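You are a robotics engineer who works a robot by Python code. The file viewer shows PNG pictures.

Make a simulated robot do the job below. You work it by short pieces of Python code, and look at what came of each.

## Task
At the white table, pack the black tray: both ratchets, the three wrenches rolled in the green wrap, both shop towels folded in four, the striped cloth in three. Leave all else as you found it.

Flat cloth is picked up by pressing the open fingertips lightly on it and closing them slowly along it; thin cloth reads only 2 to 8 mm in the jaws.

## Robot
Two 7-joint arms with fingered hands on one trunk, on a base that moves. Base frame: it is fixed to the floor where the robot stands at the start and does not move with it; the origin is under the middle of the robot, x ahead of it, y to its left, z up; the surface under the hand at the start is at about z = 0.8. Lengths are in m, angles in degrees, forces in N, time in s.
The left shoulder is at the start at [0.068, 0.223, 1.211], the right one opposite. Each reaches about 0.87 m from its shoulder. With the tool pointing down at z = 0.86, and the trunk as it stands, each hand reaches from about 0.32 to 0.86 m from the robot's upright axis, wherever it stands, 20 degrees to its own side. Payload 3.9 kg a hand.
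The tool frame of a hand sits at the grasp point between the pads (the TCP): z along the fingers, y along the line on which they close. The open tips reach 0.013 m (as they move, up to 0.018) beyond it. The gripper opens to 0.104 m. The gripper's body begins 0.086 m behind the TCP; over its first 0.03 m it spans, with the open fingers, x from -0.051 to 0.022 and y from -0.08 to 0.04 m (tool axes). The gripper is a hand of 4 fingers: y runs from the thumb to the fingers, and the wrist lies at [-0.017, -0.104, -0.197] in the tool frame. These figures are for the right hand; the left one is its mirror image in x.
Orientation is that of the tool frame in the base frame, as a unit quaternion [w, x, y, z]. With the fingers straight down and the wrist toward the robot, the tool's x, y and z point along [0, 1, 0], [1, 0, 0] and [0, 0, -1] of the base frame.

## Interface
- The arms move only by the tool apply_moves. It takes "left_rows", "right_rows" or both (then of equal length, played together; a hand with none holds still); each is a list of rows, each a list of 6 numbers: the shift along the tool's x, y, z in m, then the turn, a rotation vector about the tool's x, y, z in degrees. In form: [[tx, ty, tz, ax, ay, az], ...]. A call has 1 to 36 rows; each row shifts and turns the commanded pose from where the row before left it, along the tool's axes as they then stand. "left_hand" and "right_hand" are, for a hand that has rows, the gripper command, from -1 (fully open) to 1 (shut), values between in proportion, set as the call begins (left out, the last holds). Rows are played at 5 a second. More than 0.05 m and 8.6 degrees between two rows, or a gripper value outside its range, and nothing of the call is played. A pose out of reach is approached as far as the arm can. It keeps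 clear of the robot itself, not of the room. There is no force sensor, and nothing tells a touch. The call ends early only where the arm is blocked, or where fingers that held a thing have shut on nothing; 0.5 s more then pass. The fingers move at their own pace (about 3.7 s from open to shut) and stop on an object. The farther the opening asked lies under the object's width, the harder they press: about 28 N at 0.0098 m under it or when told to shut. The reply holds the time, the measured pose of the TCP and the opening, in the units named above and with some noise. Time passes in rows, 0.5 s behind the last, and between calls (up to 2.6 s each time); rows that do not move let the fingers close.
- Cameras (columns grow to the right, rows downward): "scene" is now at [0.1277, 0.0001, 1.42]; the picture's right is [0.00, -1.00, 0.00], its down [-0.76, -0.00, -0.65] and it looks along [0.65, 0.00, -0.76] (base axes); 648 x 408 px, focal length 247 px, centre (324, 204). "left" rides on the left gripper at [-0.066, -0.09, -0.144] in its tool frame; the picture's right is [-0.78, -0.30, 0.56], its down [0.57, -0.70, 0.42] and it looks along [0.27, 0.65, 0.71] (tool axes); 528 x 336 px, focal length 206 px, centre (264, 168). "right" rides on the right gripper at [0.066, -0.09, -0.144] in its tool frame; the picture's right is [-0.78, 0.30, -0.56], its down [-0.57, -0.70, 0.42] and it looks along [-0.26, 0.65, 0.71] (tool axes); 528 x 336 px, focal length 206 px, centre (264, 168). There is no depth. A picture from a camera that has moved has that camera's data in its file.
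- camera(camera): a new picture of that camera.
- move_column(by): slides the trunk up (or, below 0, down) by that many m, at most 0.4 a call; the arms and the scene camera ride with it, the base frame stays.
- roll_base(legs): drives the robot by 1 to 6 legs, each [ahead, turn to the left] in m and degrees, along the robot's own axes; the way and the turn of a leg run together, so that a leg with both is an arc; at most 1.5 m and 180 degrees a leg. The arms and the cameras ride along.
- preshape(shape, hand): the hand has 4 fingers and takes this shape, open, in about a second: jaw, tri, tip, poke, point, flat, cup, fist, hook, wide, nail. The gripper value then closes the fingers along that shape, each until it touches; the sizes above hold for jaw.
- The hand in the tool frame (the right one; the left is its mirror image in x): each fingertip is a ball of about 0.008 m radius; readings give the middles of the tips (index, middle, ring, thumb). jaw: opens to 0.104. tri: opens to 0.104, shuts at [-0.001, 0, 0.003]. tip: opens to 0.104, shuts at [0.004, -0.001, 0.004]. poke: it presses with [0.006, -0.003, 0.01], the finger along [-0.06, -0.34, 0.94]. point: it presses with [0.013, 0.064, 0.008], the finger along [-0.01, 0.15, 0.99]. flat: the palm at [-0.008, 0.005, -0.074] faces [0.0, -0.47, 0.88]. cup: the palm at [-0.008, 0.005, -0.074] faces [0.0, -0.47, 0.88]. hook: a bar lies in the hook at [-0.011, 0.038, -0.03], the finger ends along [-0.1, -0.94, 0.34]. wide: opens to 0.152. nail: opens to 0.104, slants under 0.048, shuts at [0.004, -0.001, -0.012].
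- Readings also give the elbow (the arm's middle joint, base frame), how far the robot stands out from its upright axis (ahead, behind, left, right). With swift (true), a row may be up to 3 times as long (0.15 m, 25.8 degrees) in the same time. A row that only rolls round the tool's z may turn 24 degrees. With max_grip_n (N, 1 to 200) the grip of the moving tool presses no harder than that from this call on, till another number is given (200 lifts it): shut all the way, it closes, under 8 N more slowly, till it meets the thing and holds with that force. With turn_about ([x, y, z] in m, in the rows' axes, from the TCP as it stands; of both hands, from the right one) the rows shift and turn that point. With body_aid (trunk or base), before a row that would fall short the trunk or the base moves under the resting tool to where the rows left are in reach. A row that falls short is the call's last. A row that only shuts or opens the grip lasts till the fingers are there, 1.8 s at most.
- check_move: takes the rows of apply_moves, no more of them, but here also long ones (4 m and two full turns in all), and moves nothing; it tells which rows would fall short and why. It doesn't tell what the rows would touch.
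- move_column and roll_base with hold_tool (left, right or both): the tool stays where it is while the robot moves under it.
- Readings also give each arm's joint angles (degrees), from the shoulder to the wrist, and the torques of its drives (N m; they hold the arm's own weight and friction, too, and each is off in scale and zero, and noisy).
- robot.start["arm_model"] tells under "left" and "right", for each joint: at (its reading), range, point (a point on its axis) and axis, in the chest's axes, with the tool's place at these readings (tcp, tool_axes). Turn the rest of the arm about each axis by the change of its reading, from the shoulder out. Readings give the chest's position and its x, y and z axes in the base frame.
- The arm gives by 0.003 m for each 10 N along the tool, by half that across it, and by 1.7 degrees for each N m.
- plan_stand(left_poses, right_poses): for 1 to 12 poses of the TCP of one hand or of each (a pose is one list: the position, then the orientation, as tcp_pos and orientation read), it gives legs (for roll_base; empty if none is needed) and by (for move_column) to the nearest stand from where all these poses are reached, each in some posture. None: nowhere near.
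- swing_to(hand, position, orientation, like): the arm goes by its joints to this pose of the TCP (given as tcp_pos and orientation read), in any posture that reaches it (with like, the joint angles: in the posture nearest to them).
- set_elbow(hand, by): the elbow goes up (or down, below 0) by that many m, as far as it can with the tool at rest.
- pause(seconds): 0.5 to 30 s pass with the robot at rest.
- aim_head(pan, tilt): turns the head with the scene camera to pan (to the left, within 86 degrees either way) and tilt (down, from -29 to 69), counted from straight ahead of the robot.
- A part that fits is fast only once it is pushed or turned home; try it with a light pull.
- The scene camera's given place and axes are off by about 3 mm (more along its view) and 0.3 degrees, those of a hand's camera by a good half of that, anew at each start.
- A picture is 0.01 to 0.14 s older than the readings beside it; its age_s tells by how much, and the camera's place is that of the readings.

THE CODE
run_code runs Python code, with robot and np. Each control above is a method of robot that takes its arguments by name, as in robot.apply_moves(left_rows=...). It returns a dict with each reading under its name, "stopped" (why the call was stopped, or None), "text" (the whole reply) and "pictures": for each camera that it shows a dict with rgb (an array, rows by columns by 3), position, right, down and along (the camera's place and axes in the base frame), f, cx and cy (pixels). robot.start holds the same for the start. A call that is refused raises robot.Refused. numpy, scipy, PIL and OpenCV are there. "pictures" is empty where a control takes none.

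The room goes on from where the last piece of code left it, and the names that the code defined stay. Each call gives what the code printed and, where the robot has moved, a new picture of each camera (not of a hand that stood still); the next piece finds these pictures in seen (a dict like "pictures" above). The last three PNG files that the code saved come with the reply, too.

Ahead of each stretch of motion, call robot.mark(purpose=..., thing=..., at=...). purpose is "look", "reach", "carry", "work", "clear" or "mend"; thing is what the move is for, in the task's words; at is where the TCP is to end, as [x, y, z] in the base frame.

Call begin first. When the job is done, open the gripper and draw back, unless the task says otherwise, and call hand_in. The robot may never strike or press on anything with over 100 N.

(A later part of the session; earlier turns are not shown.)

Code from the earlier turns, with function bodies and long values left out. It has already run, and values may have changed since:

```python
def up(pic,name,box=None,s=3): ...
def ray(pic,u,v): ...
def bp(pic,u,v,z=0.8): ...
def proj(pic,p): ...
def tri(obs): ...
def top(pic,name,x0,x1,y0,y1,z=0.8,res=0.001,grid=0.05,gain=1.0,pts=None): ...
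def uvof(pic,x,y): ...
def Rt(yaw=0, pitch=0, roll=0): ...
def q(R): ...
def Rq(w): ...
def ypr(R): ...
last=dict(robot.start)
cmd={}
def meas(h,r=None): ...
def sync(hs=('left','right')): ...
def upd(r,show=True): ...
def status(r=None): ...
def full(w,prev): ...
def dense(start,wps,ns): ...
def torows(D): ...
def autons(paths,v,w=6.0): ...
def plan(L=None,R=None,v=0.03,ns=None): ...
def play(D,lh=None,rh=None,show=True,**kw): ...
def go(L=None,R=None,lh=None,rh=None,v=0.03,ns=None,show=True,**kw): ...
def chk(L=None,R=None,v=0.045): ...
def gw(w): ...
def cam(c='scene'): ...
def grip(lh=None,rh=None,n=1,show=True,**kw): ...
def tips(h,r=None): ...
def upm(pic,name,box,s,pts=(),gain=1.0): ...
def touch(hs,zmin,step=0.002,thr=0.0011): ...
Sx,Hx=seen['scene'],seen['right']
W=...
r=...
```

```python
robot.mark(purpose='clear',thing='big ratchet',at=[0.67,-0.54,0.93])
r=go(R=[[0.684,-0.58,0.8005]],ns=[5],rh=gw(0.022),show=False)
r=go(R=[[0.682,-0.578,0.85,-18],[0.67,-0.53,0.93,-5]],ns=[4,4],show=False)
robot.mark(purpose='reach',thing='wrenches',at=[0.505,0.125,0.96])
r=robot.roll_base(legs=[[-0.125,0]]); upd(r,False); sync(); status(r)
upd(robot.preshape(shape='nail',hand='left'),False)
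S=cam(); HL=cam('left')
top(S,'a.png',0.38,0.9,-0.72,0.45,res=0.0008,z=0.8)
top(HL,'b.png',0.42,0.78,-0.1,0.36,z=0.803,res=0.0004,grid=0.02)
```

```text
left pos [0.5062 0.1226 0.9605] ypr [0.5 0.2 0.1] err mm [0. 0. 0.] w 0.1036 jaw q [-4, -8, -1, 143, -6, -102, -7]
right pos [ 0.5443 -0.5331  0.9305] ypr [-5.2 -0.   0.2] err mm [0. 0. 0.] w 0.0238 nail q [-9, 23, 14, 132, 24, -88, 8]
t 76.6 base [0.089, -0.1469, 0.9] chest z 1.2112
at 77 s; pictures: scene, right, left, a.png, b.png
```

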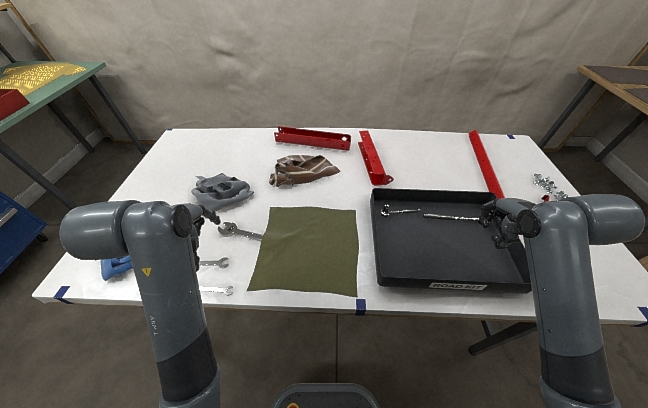

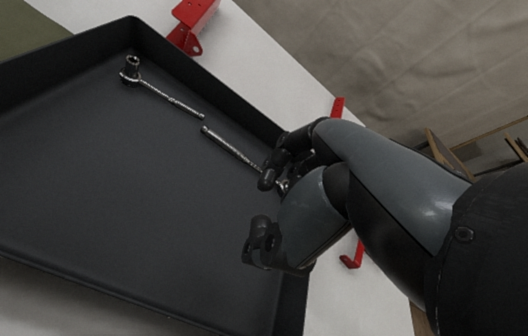

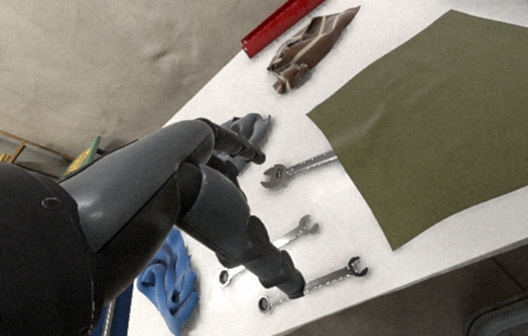

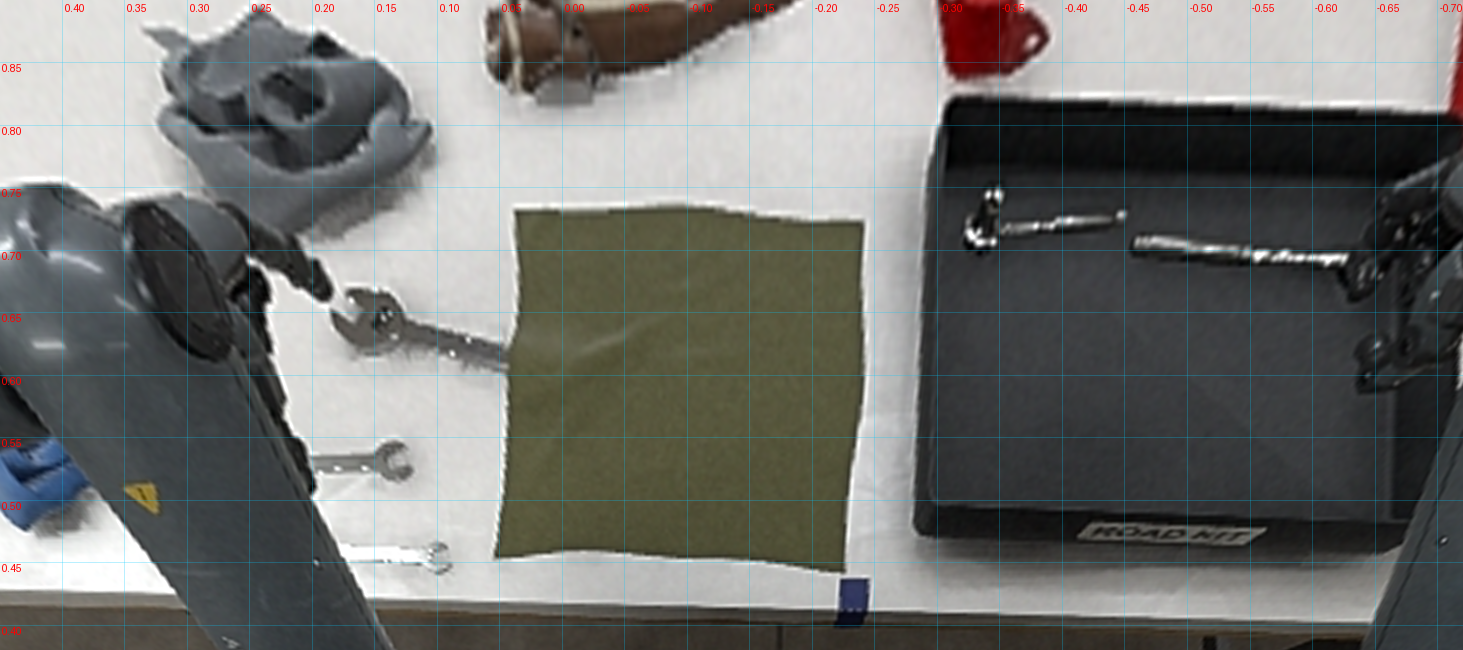

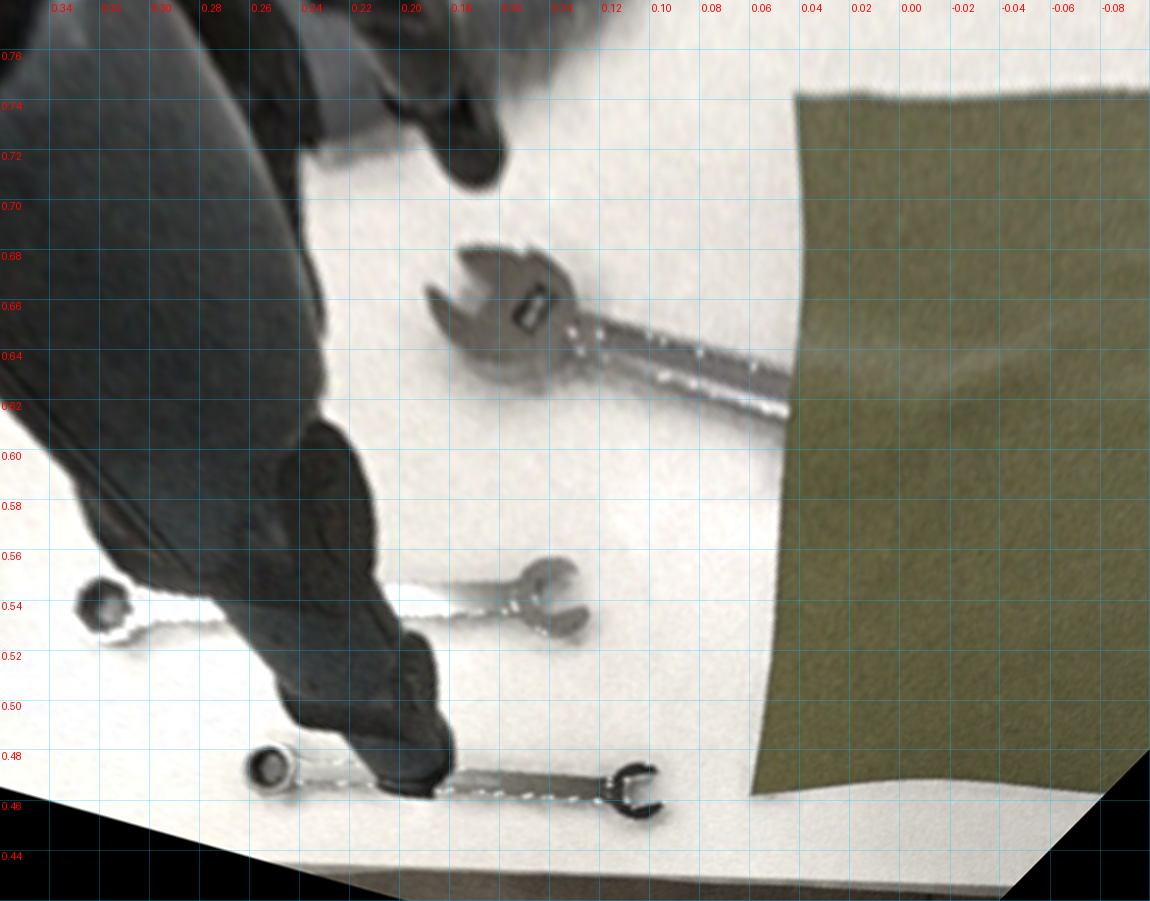

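```python
HL0=HL
robot.mark(purpose='reach',thing='adjustable wrench',at=[0.64,0.114,0.793])
r=go(L=[[0.62,0.116,0.89,-2,0,0],[0.64,0.114,0.835,-2,0,0]],lh=gw(0.033),ns=[7,4])
print(last['left_fingertips'],tips('left'))
HL=cam('left')
top(HL,'a.png',0.56,0.72,-0.02,0.22,z=0.806,res=0.00025,grid=0.01,pts=tips('left'))
top(HL0,'b.png',0.56,0.72,-0.02,0.22,z=0.806,res=0.00025,grid=0.01)
```

```text
left pos [0.6411 0.1146 0.8341] ypr [-1.8 -0.2 -0. ] err mm [ 1.1  0.6 -0.9] w 0.0322 nail q [4, 14, -8, 109, 8, -74, 11]
right pos [ 0.5457 -0.5333  0.9298] ypr [-5.2 -0.1  0.2] err mm [ 1.4 -0.2 -0.7] w 0.0238 nail q [-9, 23, 14, 132, 24, -88, 8]
t 80.1 base [0.0891, -0.1469, 0.9] chest z 1.2113
[[-0.0091, 0.0226, -0.0104], [0.0115, -0.0034, -0.045], [0.0296, -0.0071, -0.0536], [-0.0014, -0.0244, -0.0128]] [[0.66343528 0.10480087 0.84443644]
 [0.63818669 0.12619823 0.87910893]
 [0.6350759  0.14440419 0.88771856]
 [0.61670455 0.11395919 0.84696902]]
at 80 s; pictures: scene, left, a.png, b.png
```

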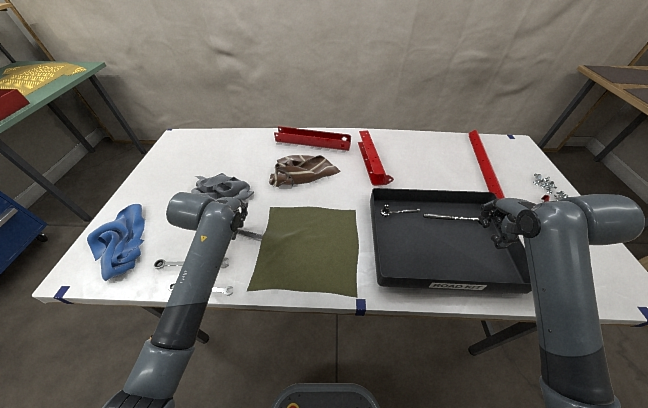

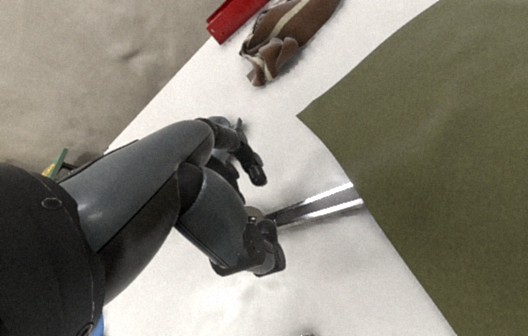

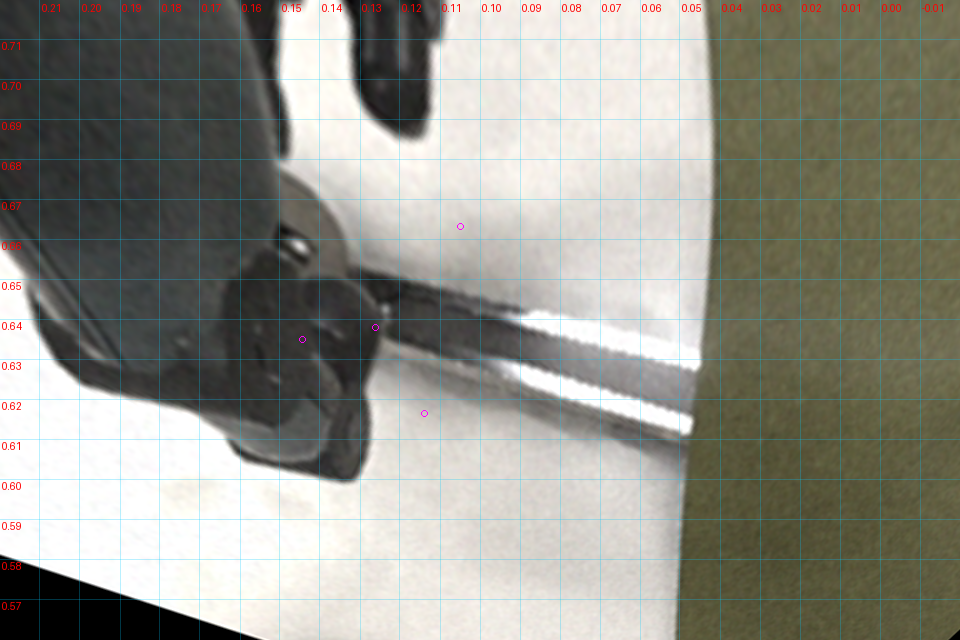

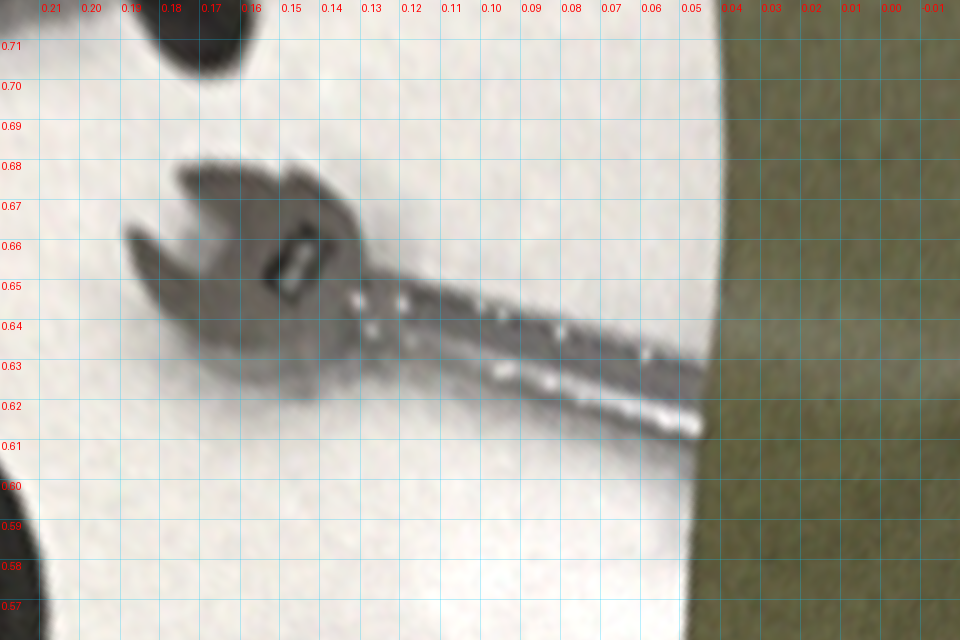

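```python
r=go(L=[[0.6375,0.1135,0.797]],ns=[4],show=False)
e=meas('left')[2]-cmd['left'][2]; print(e)
if e<0.0008: touch(['left'],0.788,step=0.003,thr=0.0008)
print(tips('left'))
r=grip(lh=1,max_grip_n=14)
print(last['left_fingertips'],tips('left'))
upm(cam('left'),'a.png',(180,130,400,290),6,tips('left'),1.2)
```

```text
0.0017999999999999128
[[0.66164571 0.1039162  0.81090935]
 [0.63606956 0.12566679 0.84376955]
 [0.63289823 0.14388583 0.85232928]
 [0.61481445 0.11337863 0.81149771]]
left pos [0.6388 0.1133 0.7977] ypr [-1.8 -0.1 -0.1] err mm [ 1.3 -0.2  0.7] w 0.012 nail q [2, 13, -9, 105, 7, -68, 11]
right pos [ 0.5454 -0.5334  0.93  ] ypr [-5.2 -0.1  0.2] err mm [ 1.1 -0.3 -0.5] w 0.0238 nail q [-9, 23, 14, 132, 24, -88, 8]
t 83.3 base [0.0891, -0.1469, 0.9] chest z 1.2113
[[-0.0077, 0.0099, -0.0139], [0.0109, -0.0052, -0.0513], [0.0298, -0.0078, -0.0589], [-0.0004, -0.0157, -0.014]] [[0.64847562 0.10531509 0.81159725]
 [0.63401528 0.1244279  0.84899148]
 [0.63201541 0.1434102  0.85656795]
 [0.62311528 0.11340812 0.8117224 ]]
at 83 s; pictures: scene, left, a.png
```

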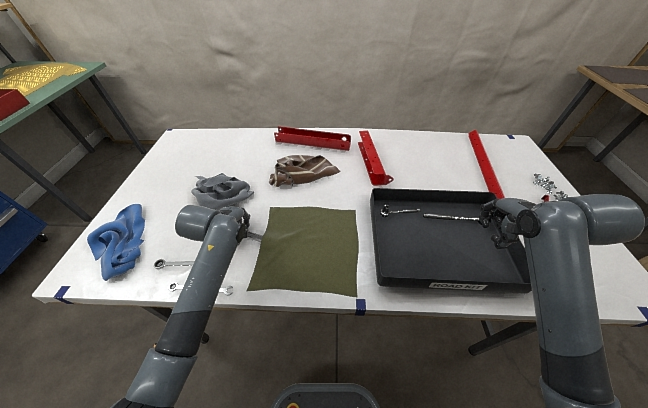

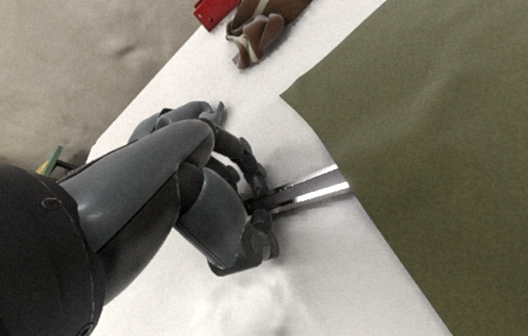

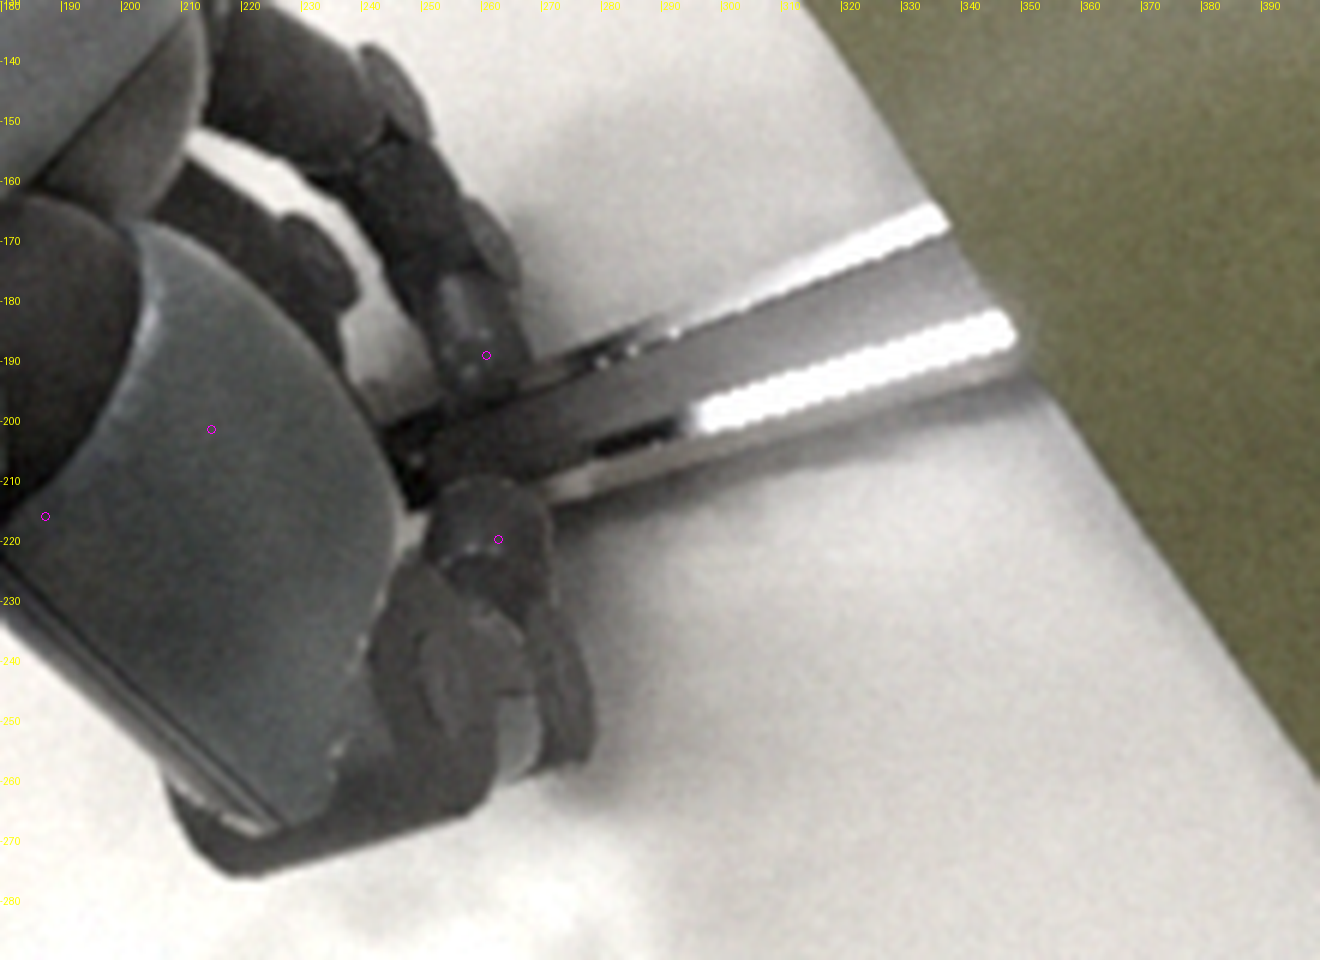

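```python
robot.mark(purpose='carry',thing='adjustable wrench',at=[0.555,-0.055,0.805])
r=go(L=[[0.643,0.133,0.8015],[0.658,0.188,0.805],[0.655,0.195,0.83]],ns=[4,5,4])
print(last['left_fingertips'])
```

```text
left pos [0.6569 0.1949 0.8294] ypr [-1.8 -0.1 -0.1] err mm [ 1.9 -0.1 -0.6] w 0.0104 nail q [6, 20, 0, 103, 19, -71, 4]
right pos [ 0.5458 -0.533   0.9298] ypr [-5.2 -0.1  0.2] err mm [ 1.5  0.1 -0.7] w 0.0238 nail q [-9, 23, 14, 132, 24, -88, 8]
t 86.4 base [0.0891, -0.1469, 0.9] chest z 1.2113
[[-0.0083, 0.01, -0.0118], [0.0106, -0.003, -0.0569], [0.0298, -0.0056, -0.0644], [-0.0004, -0.0157, -0.014]]
at 86 s; pictures: scene, left
```

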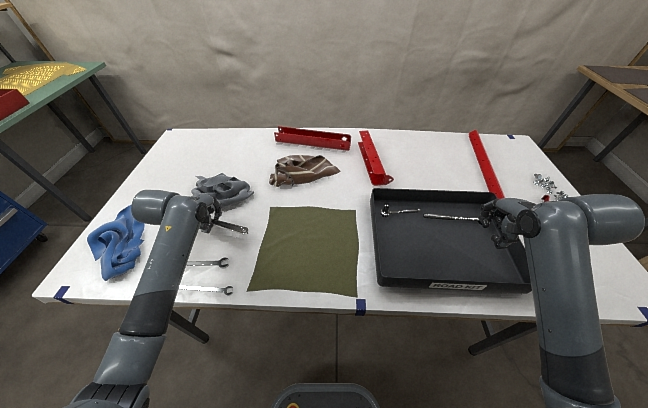

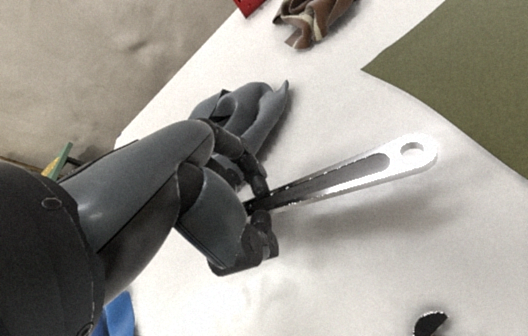

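```python
Sx,Hx=seen['scene'],seen['left']
upm(Sx,'a.png',(180,190,370,310),7,tips('left'))
print(tri([(Hx,412,151),(Sx,245.3,230.2)]))
top(Sx,'b.png',0.40,0.8,-0.3,0.36,z=0.801,res=0.0005,grid=0.02)
top(Hx,'c.png',0.52,0.76,-0.02,0.3,z=0.84,res=0.0003,grid=0.01)
```

```text
(array([0.62366574, 0.08734638, 0.83142419]), [array([2.9, 6.1]), array([ 0.5, -1.4])])
at 86 s; pictures: a.png, b.png, c.png
```

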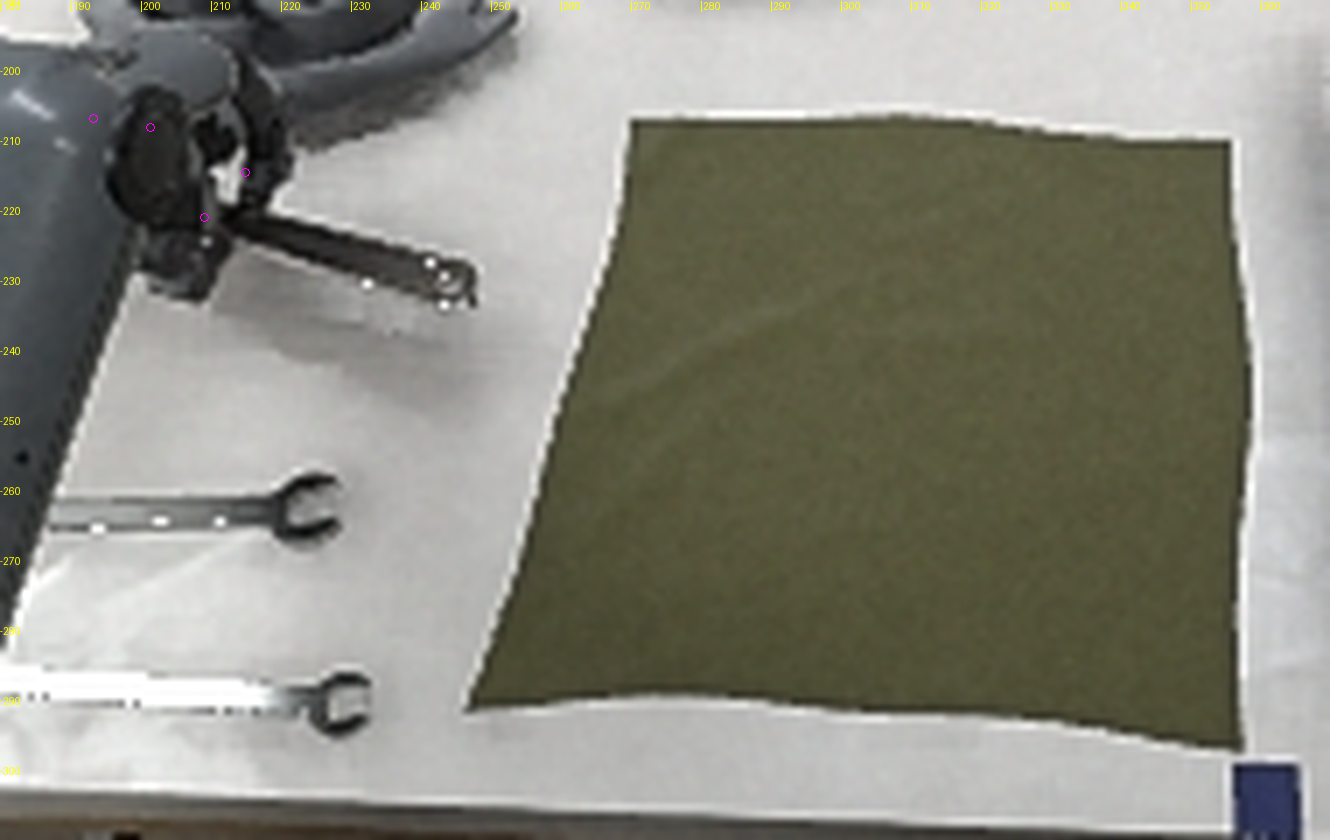

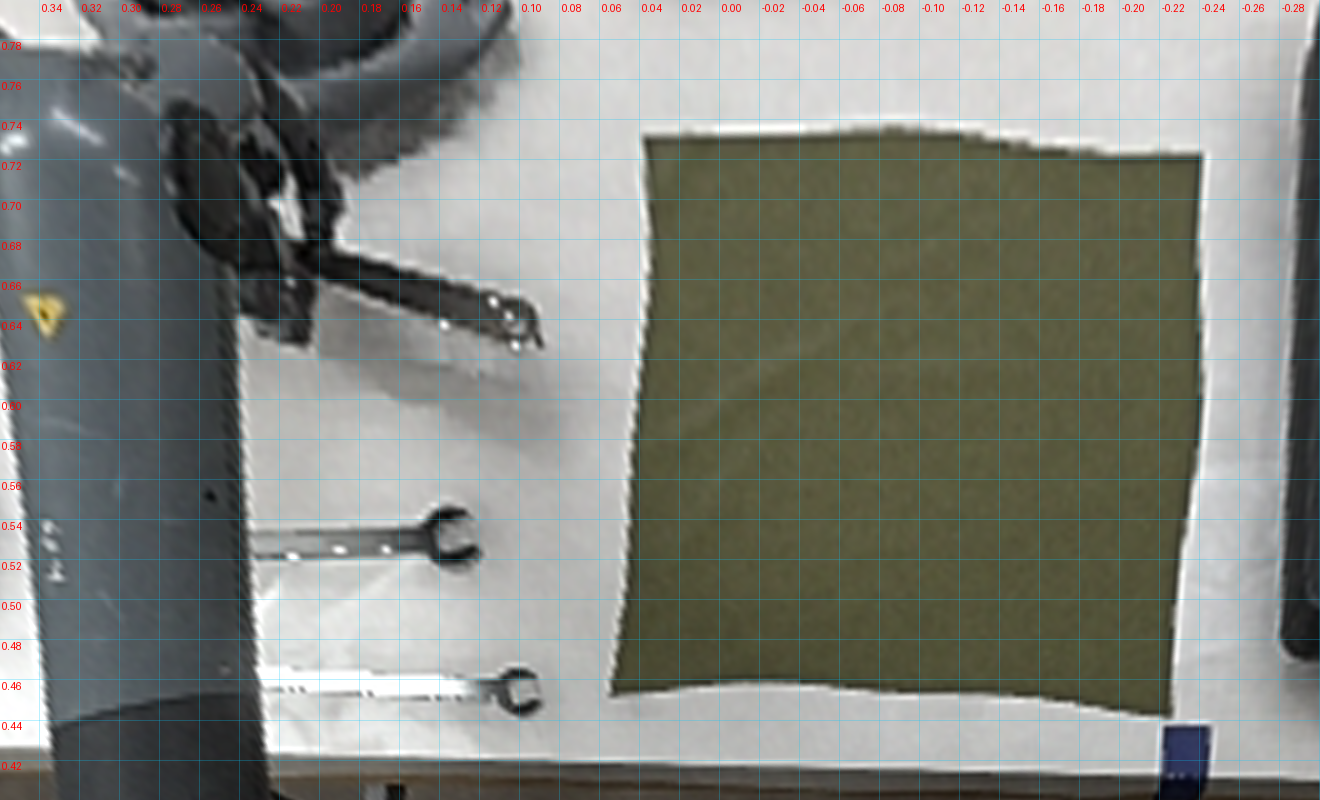

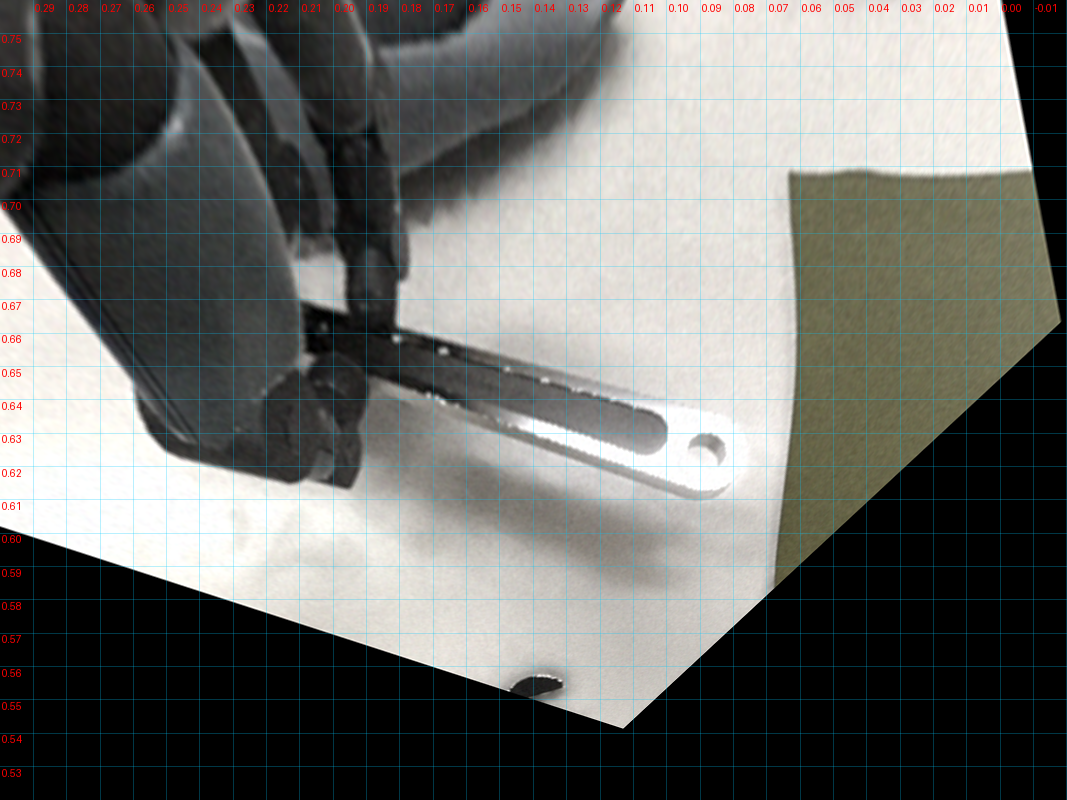

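```python
robot.mark(purpose='carry',thing='adjustable wrench',at=[0.555,-0.061,0.804])
r=go(L=[[0.61,0.08,0.85,4],[0.557,-0.052,0.835,12],[0.555,-0.061,0.807,12]],ns=[6,7,4])
print(last['left_fingertips'])
upm(cam('left'),'a.png',(180,60,528,300),4,tips('left'),1.2)
```

```text
left pos [ 0.5557 -0.0613  0.8066] ypr [12.  -0.1 -0.2] err mm [ 0.7 -0.3 -0.4] w 0.009 nail q [-1, 13, -42, 113, -21, -81, 55]
right pos [ 0.5458 -0.5332  0.9297] ypr [-5.2 -0.1  0.2] err mm [ 1.5 -0.1 -0.8] w 0.0238 nail q [-9, 23, 14, 132, 24, -88, 8]
t 90.2 base [0.0891, -0.1469, 0.9] chest z 1.2114
[[-0.0083, 0.01, -0.0118], [0.0106, -0.003, -0.0569], [0.0301, -0.0042, -0.0644], [-0.0008, -0.0162, -0.0131]]
at 90 s; pictures: scene, left, a.png
```

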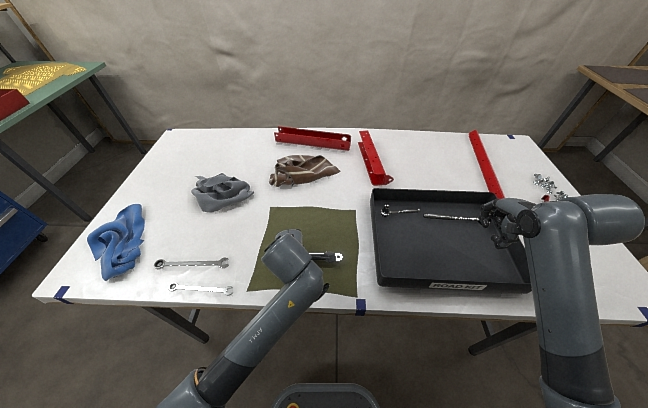

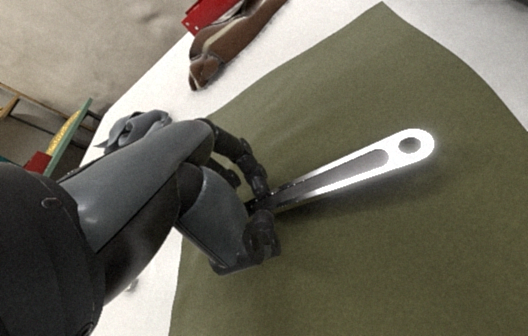

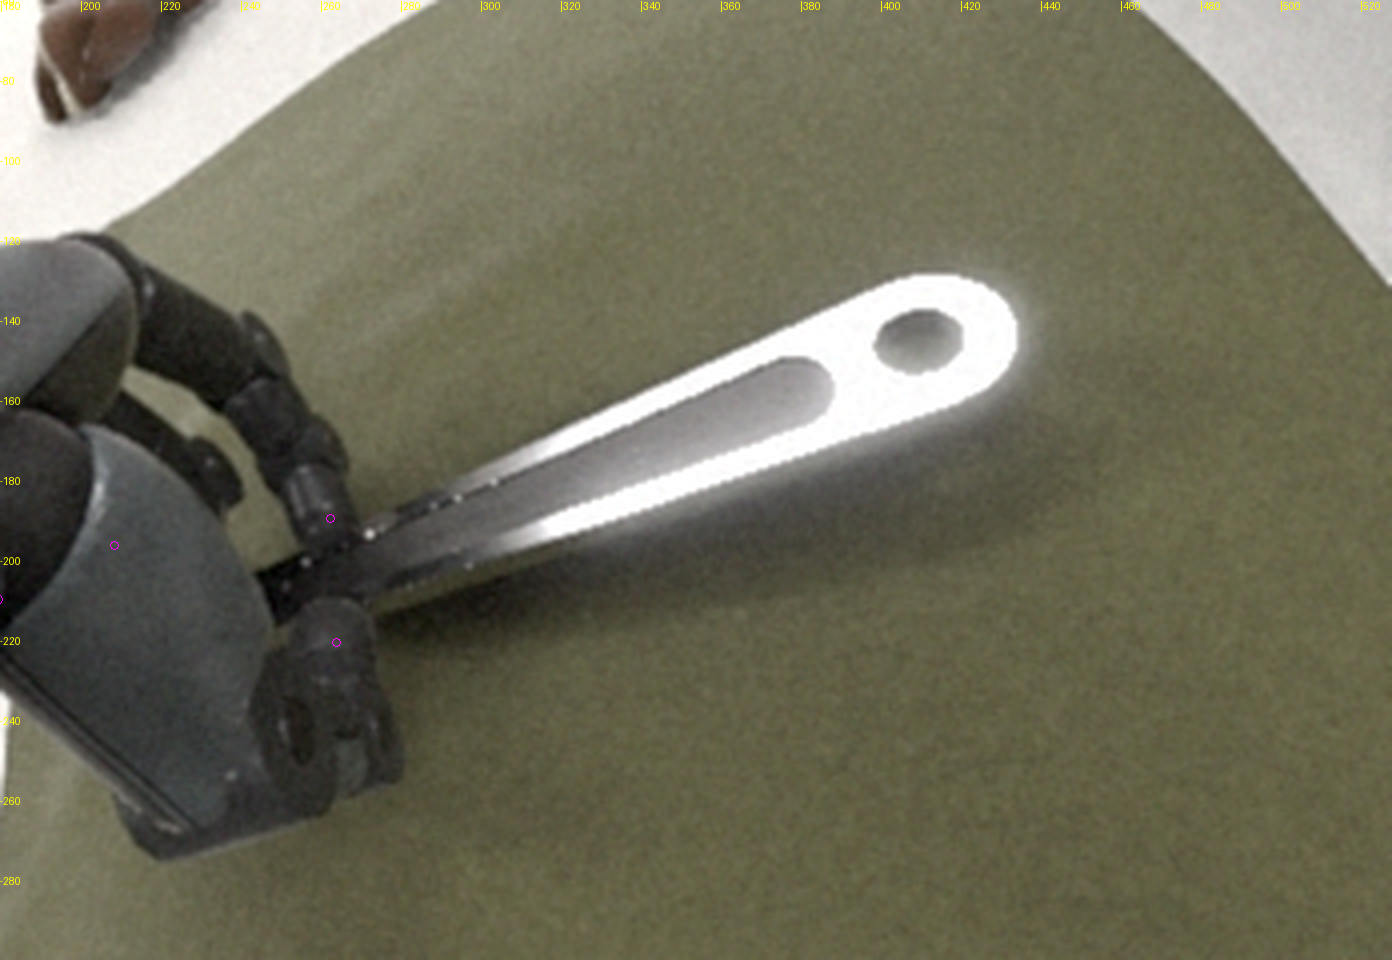

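```python
r=go(L=[[None,None,0.803]],ns=[2])
robot.mark(purpose='clear',thing='adjustable wrench',at=[0.55,-0.05,0.85])
r=grip(lh=gw(0.028),show=False)
robot.mark(purpose='reach',thing='small wrench',at=[0.469,0.183,0.797])
r=go(L=[[0.552,-0.055,0.845],[0.49,0.13,0.86,11],[0.469,0.183,0.825,11]],ns=[3,6,4])
HL=cam('left')
top(HL,'a.png',0.42,0.58,0.06,0.34,z=0.806,res=0.00025,grid=0.01,pts=tips('left'))
top(cam(),'b.png',0.40,0.8,-0.3,0.36,z=0.805,res=0.0005,grid=0.02)
```

```text
left pos [ 0.5563 -0.0612  0.8025] ypr [12.  -0.1 -0.1] err mm [ 1.3 -0.2 -0.5] w 0.009 nail q [-1, 13, -42, 112, -21, -81, 55]
right pos [ 0.5458 -0.5332  0.9297] ypr [-5.2 -0.1  0.2] err mm [ 1.5 -0.1 -0.8] w 0.0238 nail q [-9, 23, 14, 132, 24, -88, 8]
t 90.7 base [0.0891, -0.1469, 0.9] chest z 1.2114
left pos [0.4691 0.1835 0.8245] ypr [10.8 -0.  -0.2] err mm [ 0.1  0.5 -0.5] w 0.028 nail q [-32, 31, -7, 135, 6, -64, 31]
right pos [ 0.5455 -0.5331  0.9299] ypr [-5.2 -0.1  0.2] err mm [ 1.2  0.  -0.6] w 0.0238 nail q [-9, 23, 14, 132, 24, -88, 8]
t 95.3 base [0.0891, -0.1469, 0.9] chest z 1.2112
at 95 s; pictures: scene, left, a.png, b.png
```

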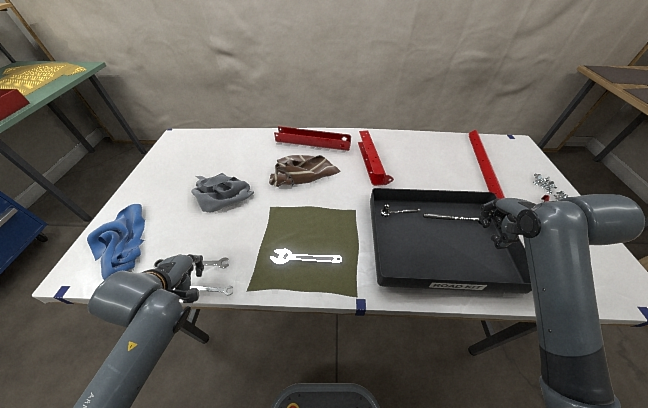

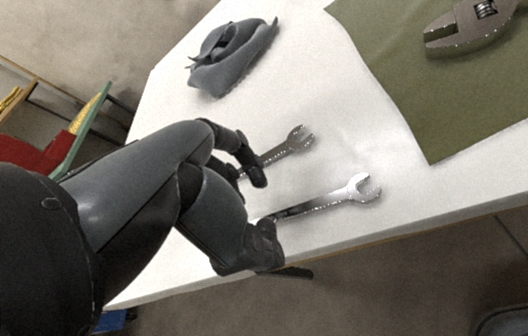

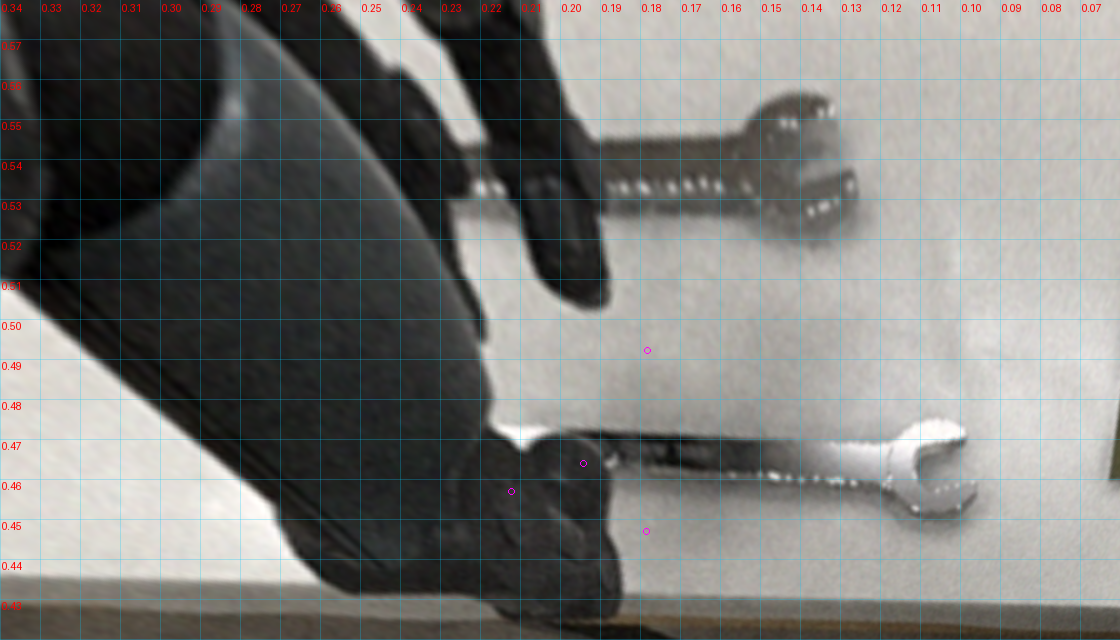

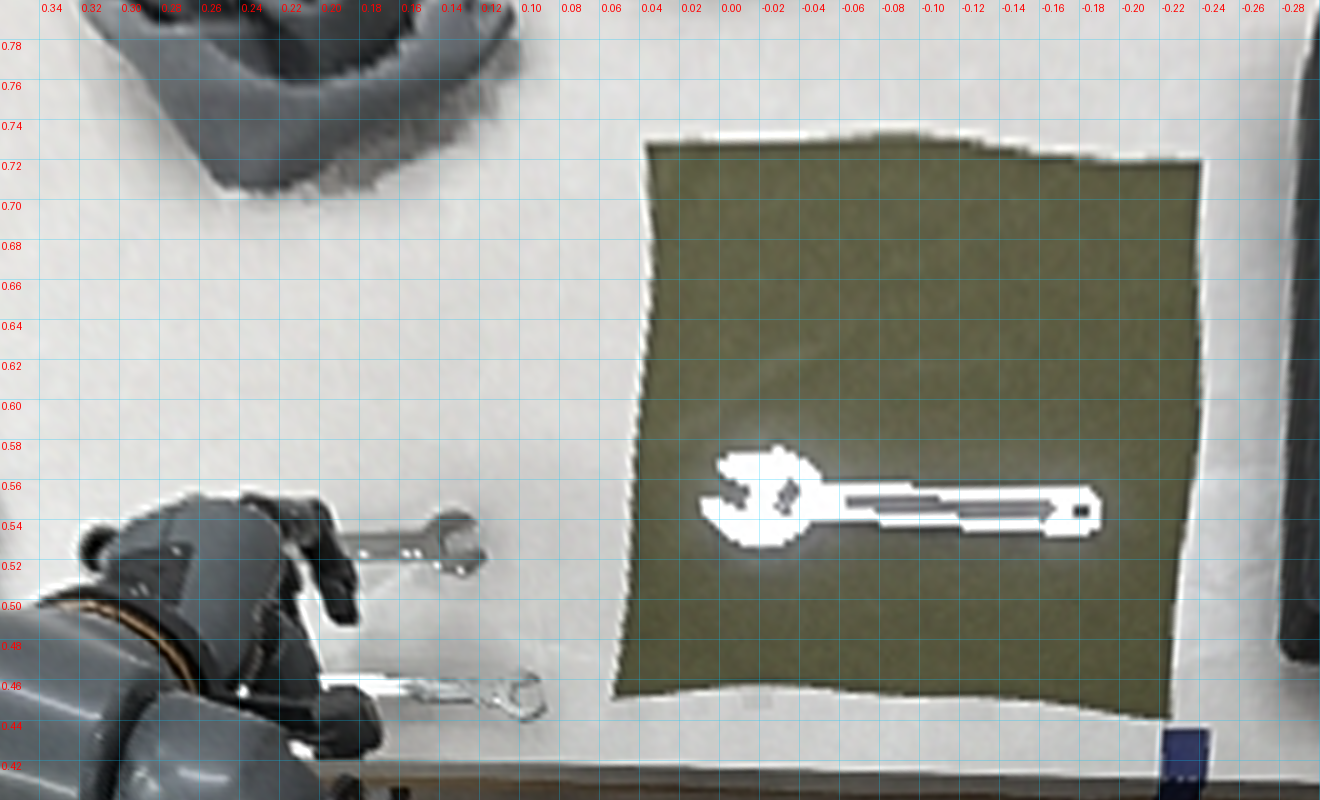

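```python
r=go(L=[[0.4655,0.1825,0.7965]],ns=[4],lh=gw(0.023),show=False)
e=meas('left')[2]-cmd['left'][2]; print(e)
if e<0.0008: touch(['left'],0.788,step=0.002,thr=0.0008)
print(tips('left'))
r=grip(lh=1,max_grip_n=6)
print(last['left_fingertips'],tips('left'))
robot.mark(purpose='carry',thing='small wrench',at=[0.53,-0.12,0.805])
r=go(L=[[None,None,0.825]],ns=[5])
print(last['left_fingertips'])
HL=cam('left')
top(HL,'a.png',0.42,0.58,0.06,0.34,z=0.834,res=0.00025,grid=0.01,pts=tips('left'))
```

```text
0.00040000000000006697
left cmd z 0.7945 err 2.5 mm
[[0.48619709 0.17766424 0.80892277]
 [0.46186996 0.19255601 0.842646  ]
 [0.45467946 0.21065424 0.85146251]
 [0.44769674 0.17821502 0.80979443]]
left pos [0.4674 0.1819 0.7966] ypr [10.9  0.3 -0.2] err mm [ 1.9 -0.6  2.1] w 0.0053 nail q [-33, 30, -9, 131, 4, -59, 32]
right pos [ 0.5452 -0.5335  0.9299] ypr [-5.2 -0.   0.2] err mm [ 0.9 -0.4 -0.6] w 0.0238 nail q [-9, 23, 14, 132, 24, -89, 8]
t 99.0 base [0.0891, -0.1469, 0.9] chest z 1.2108
[[-0.0077, 0.0068, -0.0124], [0.011, -0.0032, -0.0495], [0.0298, -0.0065, -0.0577], [-0.0002, -0.0137, -0.0135]] [[0.47545707 0.17564927 0.80906202]
 [0.46189066 0.19221168 0.84604499]
 [0.45505549 0.21007029 0.85416412]
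 [0.45390425 0.17915002 0.81002693]]
left pos [0.4662 0.1825 0.825 ] ypr [10.8  0.1 -0.1] err mm [0.7 0.  0. ] w 0.0022 nail q [-33, 32, -8, 136, 6, -64, 32]
right pos [ 0.5457 -0.5331  0.93  ] ypr [-5.2 -0.1  0.2] err mm [ 1.4  0.  -0.5] w 0.0238 nail q [-9, 23, 14, 132, 24, -89, 8]
t 100.3 base [0.0891, -0.1469, 0.9] chest z 1.2108
[[-0.008, 0.0058, -0.0135], [0.011, -0.0031, -0.057], [0.0302, -0.0049, -0.0632], [-0.0003, -0.013, -0.0122]]
at 100 s; pictures: scene, left, a.png
```

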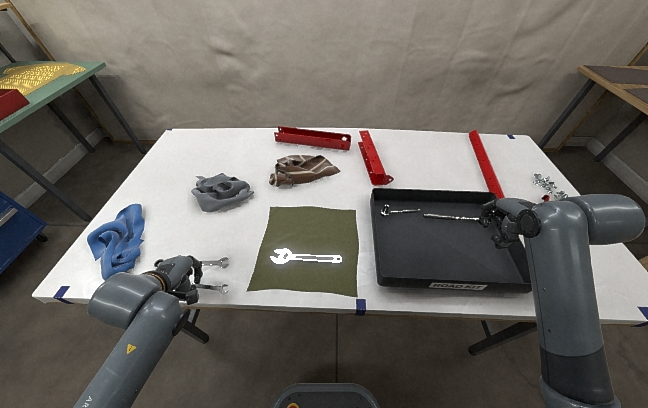

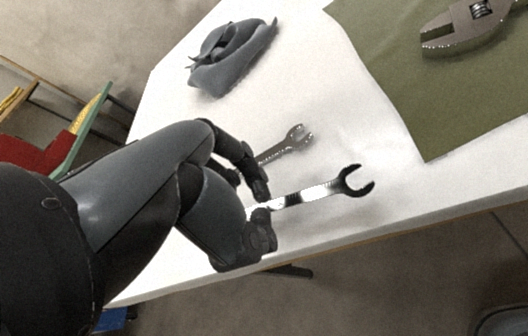

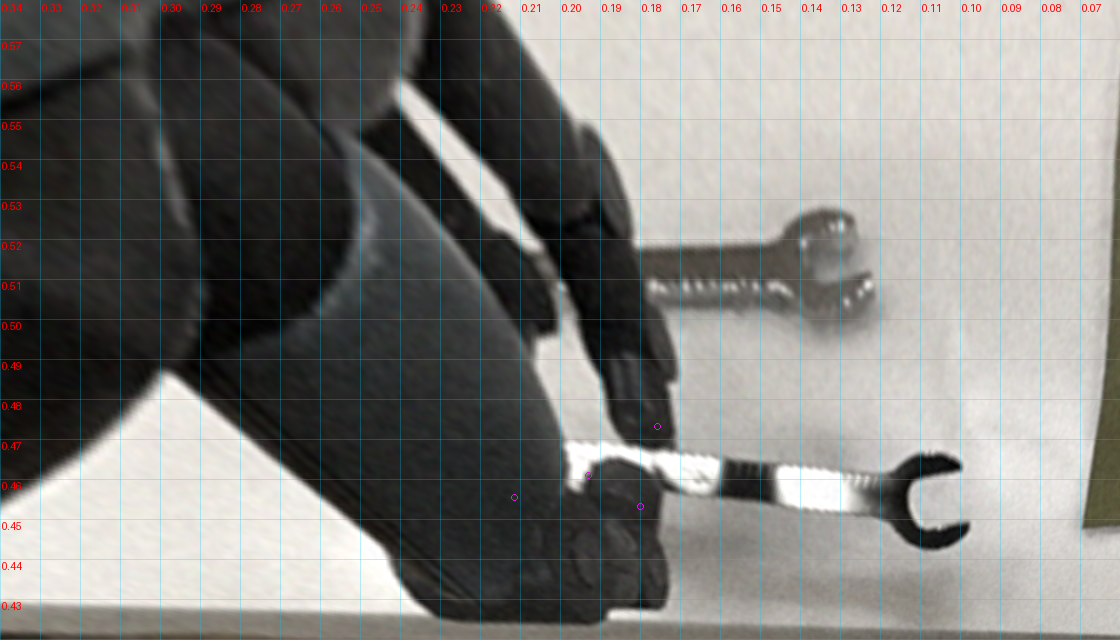

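```python
robot.mark(purpose='carry',thing='small wrench',at=[0.549,-0.099,0.811])
r=go(L=[[0.50,0.07,0.862,13],[0.547,-0.09,0.845,17],[0.549,-0.099,0.812,17]],ns=[5,6,4])
HL=cam('left')
top(HL,'a.png',0.48,0.62,-0.24,0.04,z=0.818,res=0.00025,grid=0.01,pts=tips('left'))
```

```text
left pos [ 0.5502 -0.0988  0.8122] ypr [16.7  0.1  0.1] err mm [1.2 0.2 0.2] w 0.0006 nail q [5, 12, -50, 110, -22, -89, 66]
right pos [ 0.5456 -0.5331  0.93  ] ypr [-5.2 -0.1  0.2] err mm [ 1.3  0.  -0.5] w 0.0238 nail q [-9, 23, 14, 132, 24, -89, 8]
t 103.6 base [0.0891, -0.1469, 0.9] chest z 1.2108
at 104 s; pictures: scene, left, a.png
```

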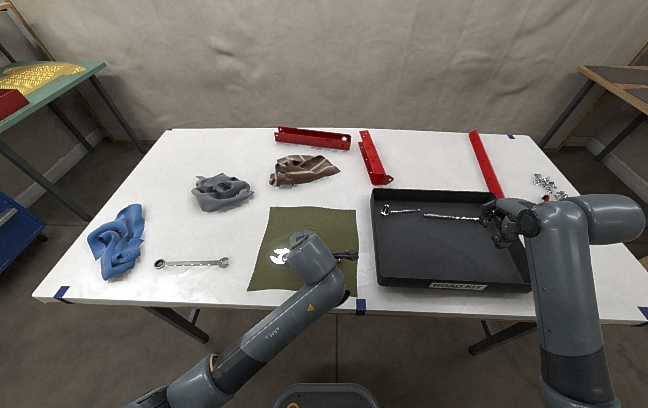

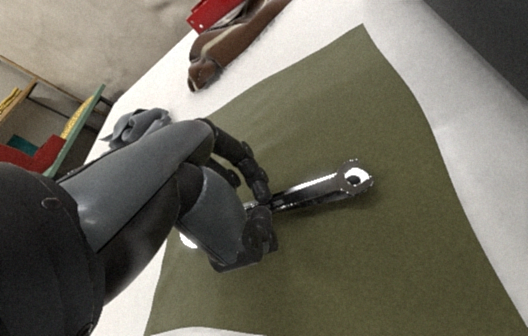

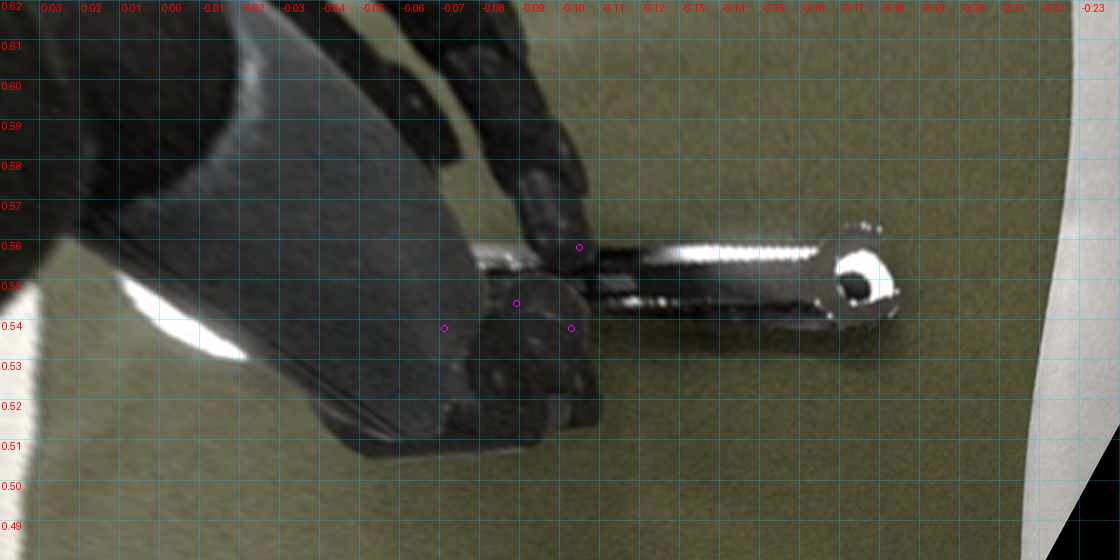

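```python
r=go(L=[[0.547,-0.099,0.810]],ns=[1],show=False)
robot.mark(purpose='clear',thing='small wrench',at=[0.547,-0.095,0.85])
r=grip(lh=gw(0.026),show=False)
robot.mark(purpose='reach',thing='large wrench',at=[0.539,0.232,0.796])
r=go(L=[[0.547,-0.092,0.85],[0.54,0.17,0.862,15],[0.539,0.232,0.825,15]],ns=[3,7,4])
HL=cam('left')
top(HL,'a.png',0.48,0.60,0.10,0.36,z=0.806,res=0.00025,grid=0.01,pts=tips('left'))
top(cam(),'b.png',0.40,0.8,-0.3,0.36,z=0.81,res=0.0005,grid=0.02)
```

```text
left pos [0.54   0.2319 0.8244] ypr [15.  -0.1 -0.1] err mm [ 1.  -0.1 -0.6] w 0.0269 nail q [-18, 38, -5, 123, 14, -65, 35]
right pos [ 0.5457 -0.5331  0.9299] ypr [-5.2 -0.1  0.2] err mm [ 1.4  0.  -0.6] w 0.0238 nail q [-9, 23, 14, 132, 24, -88, 8]
t 109.2 base [0.0891, -0.1469, 0.9] chest z 1.2114
at 109 s; pictures: scene, left, a.png, b.png
```

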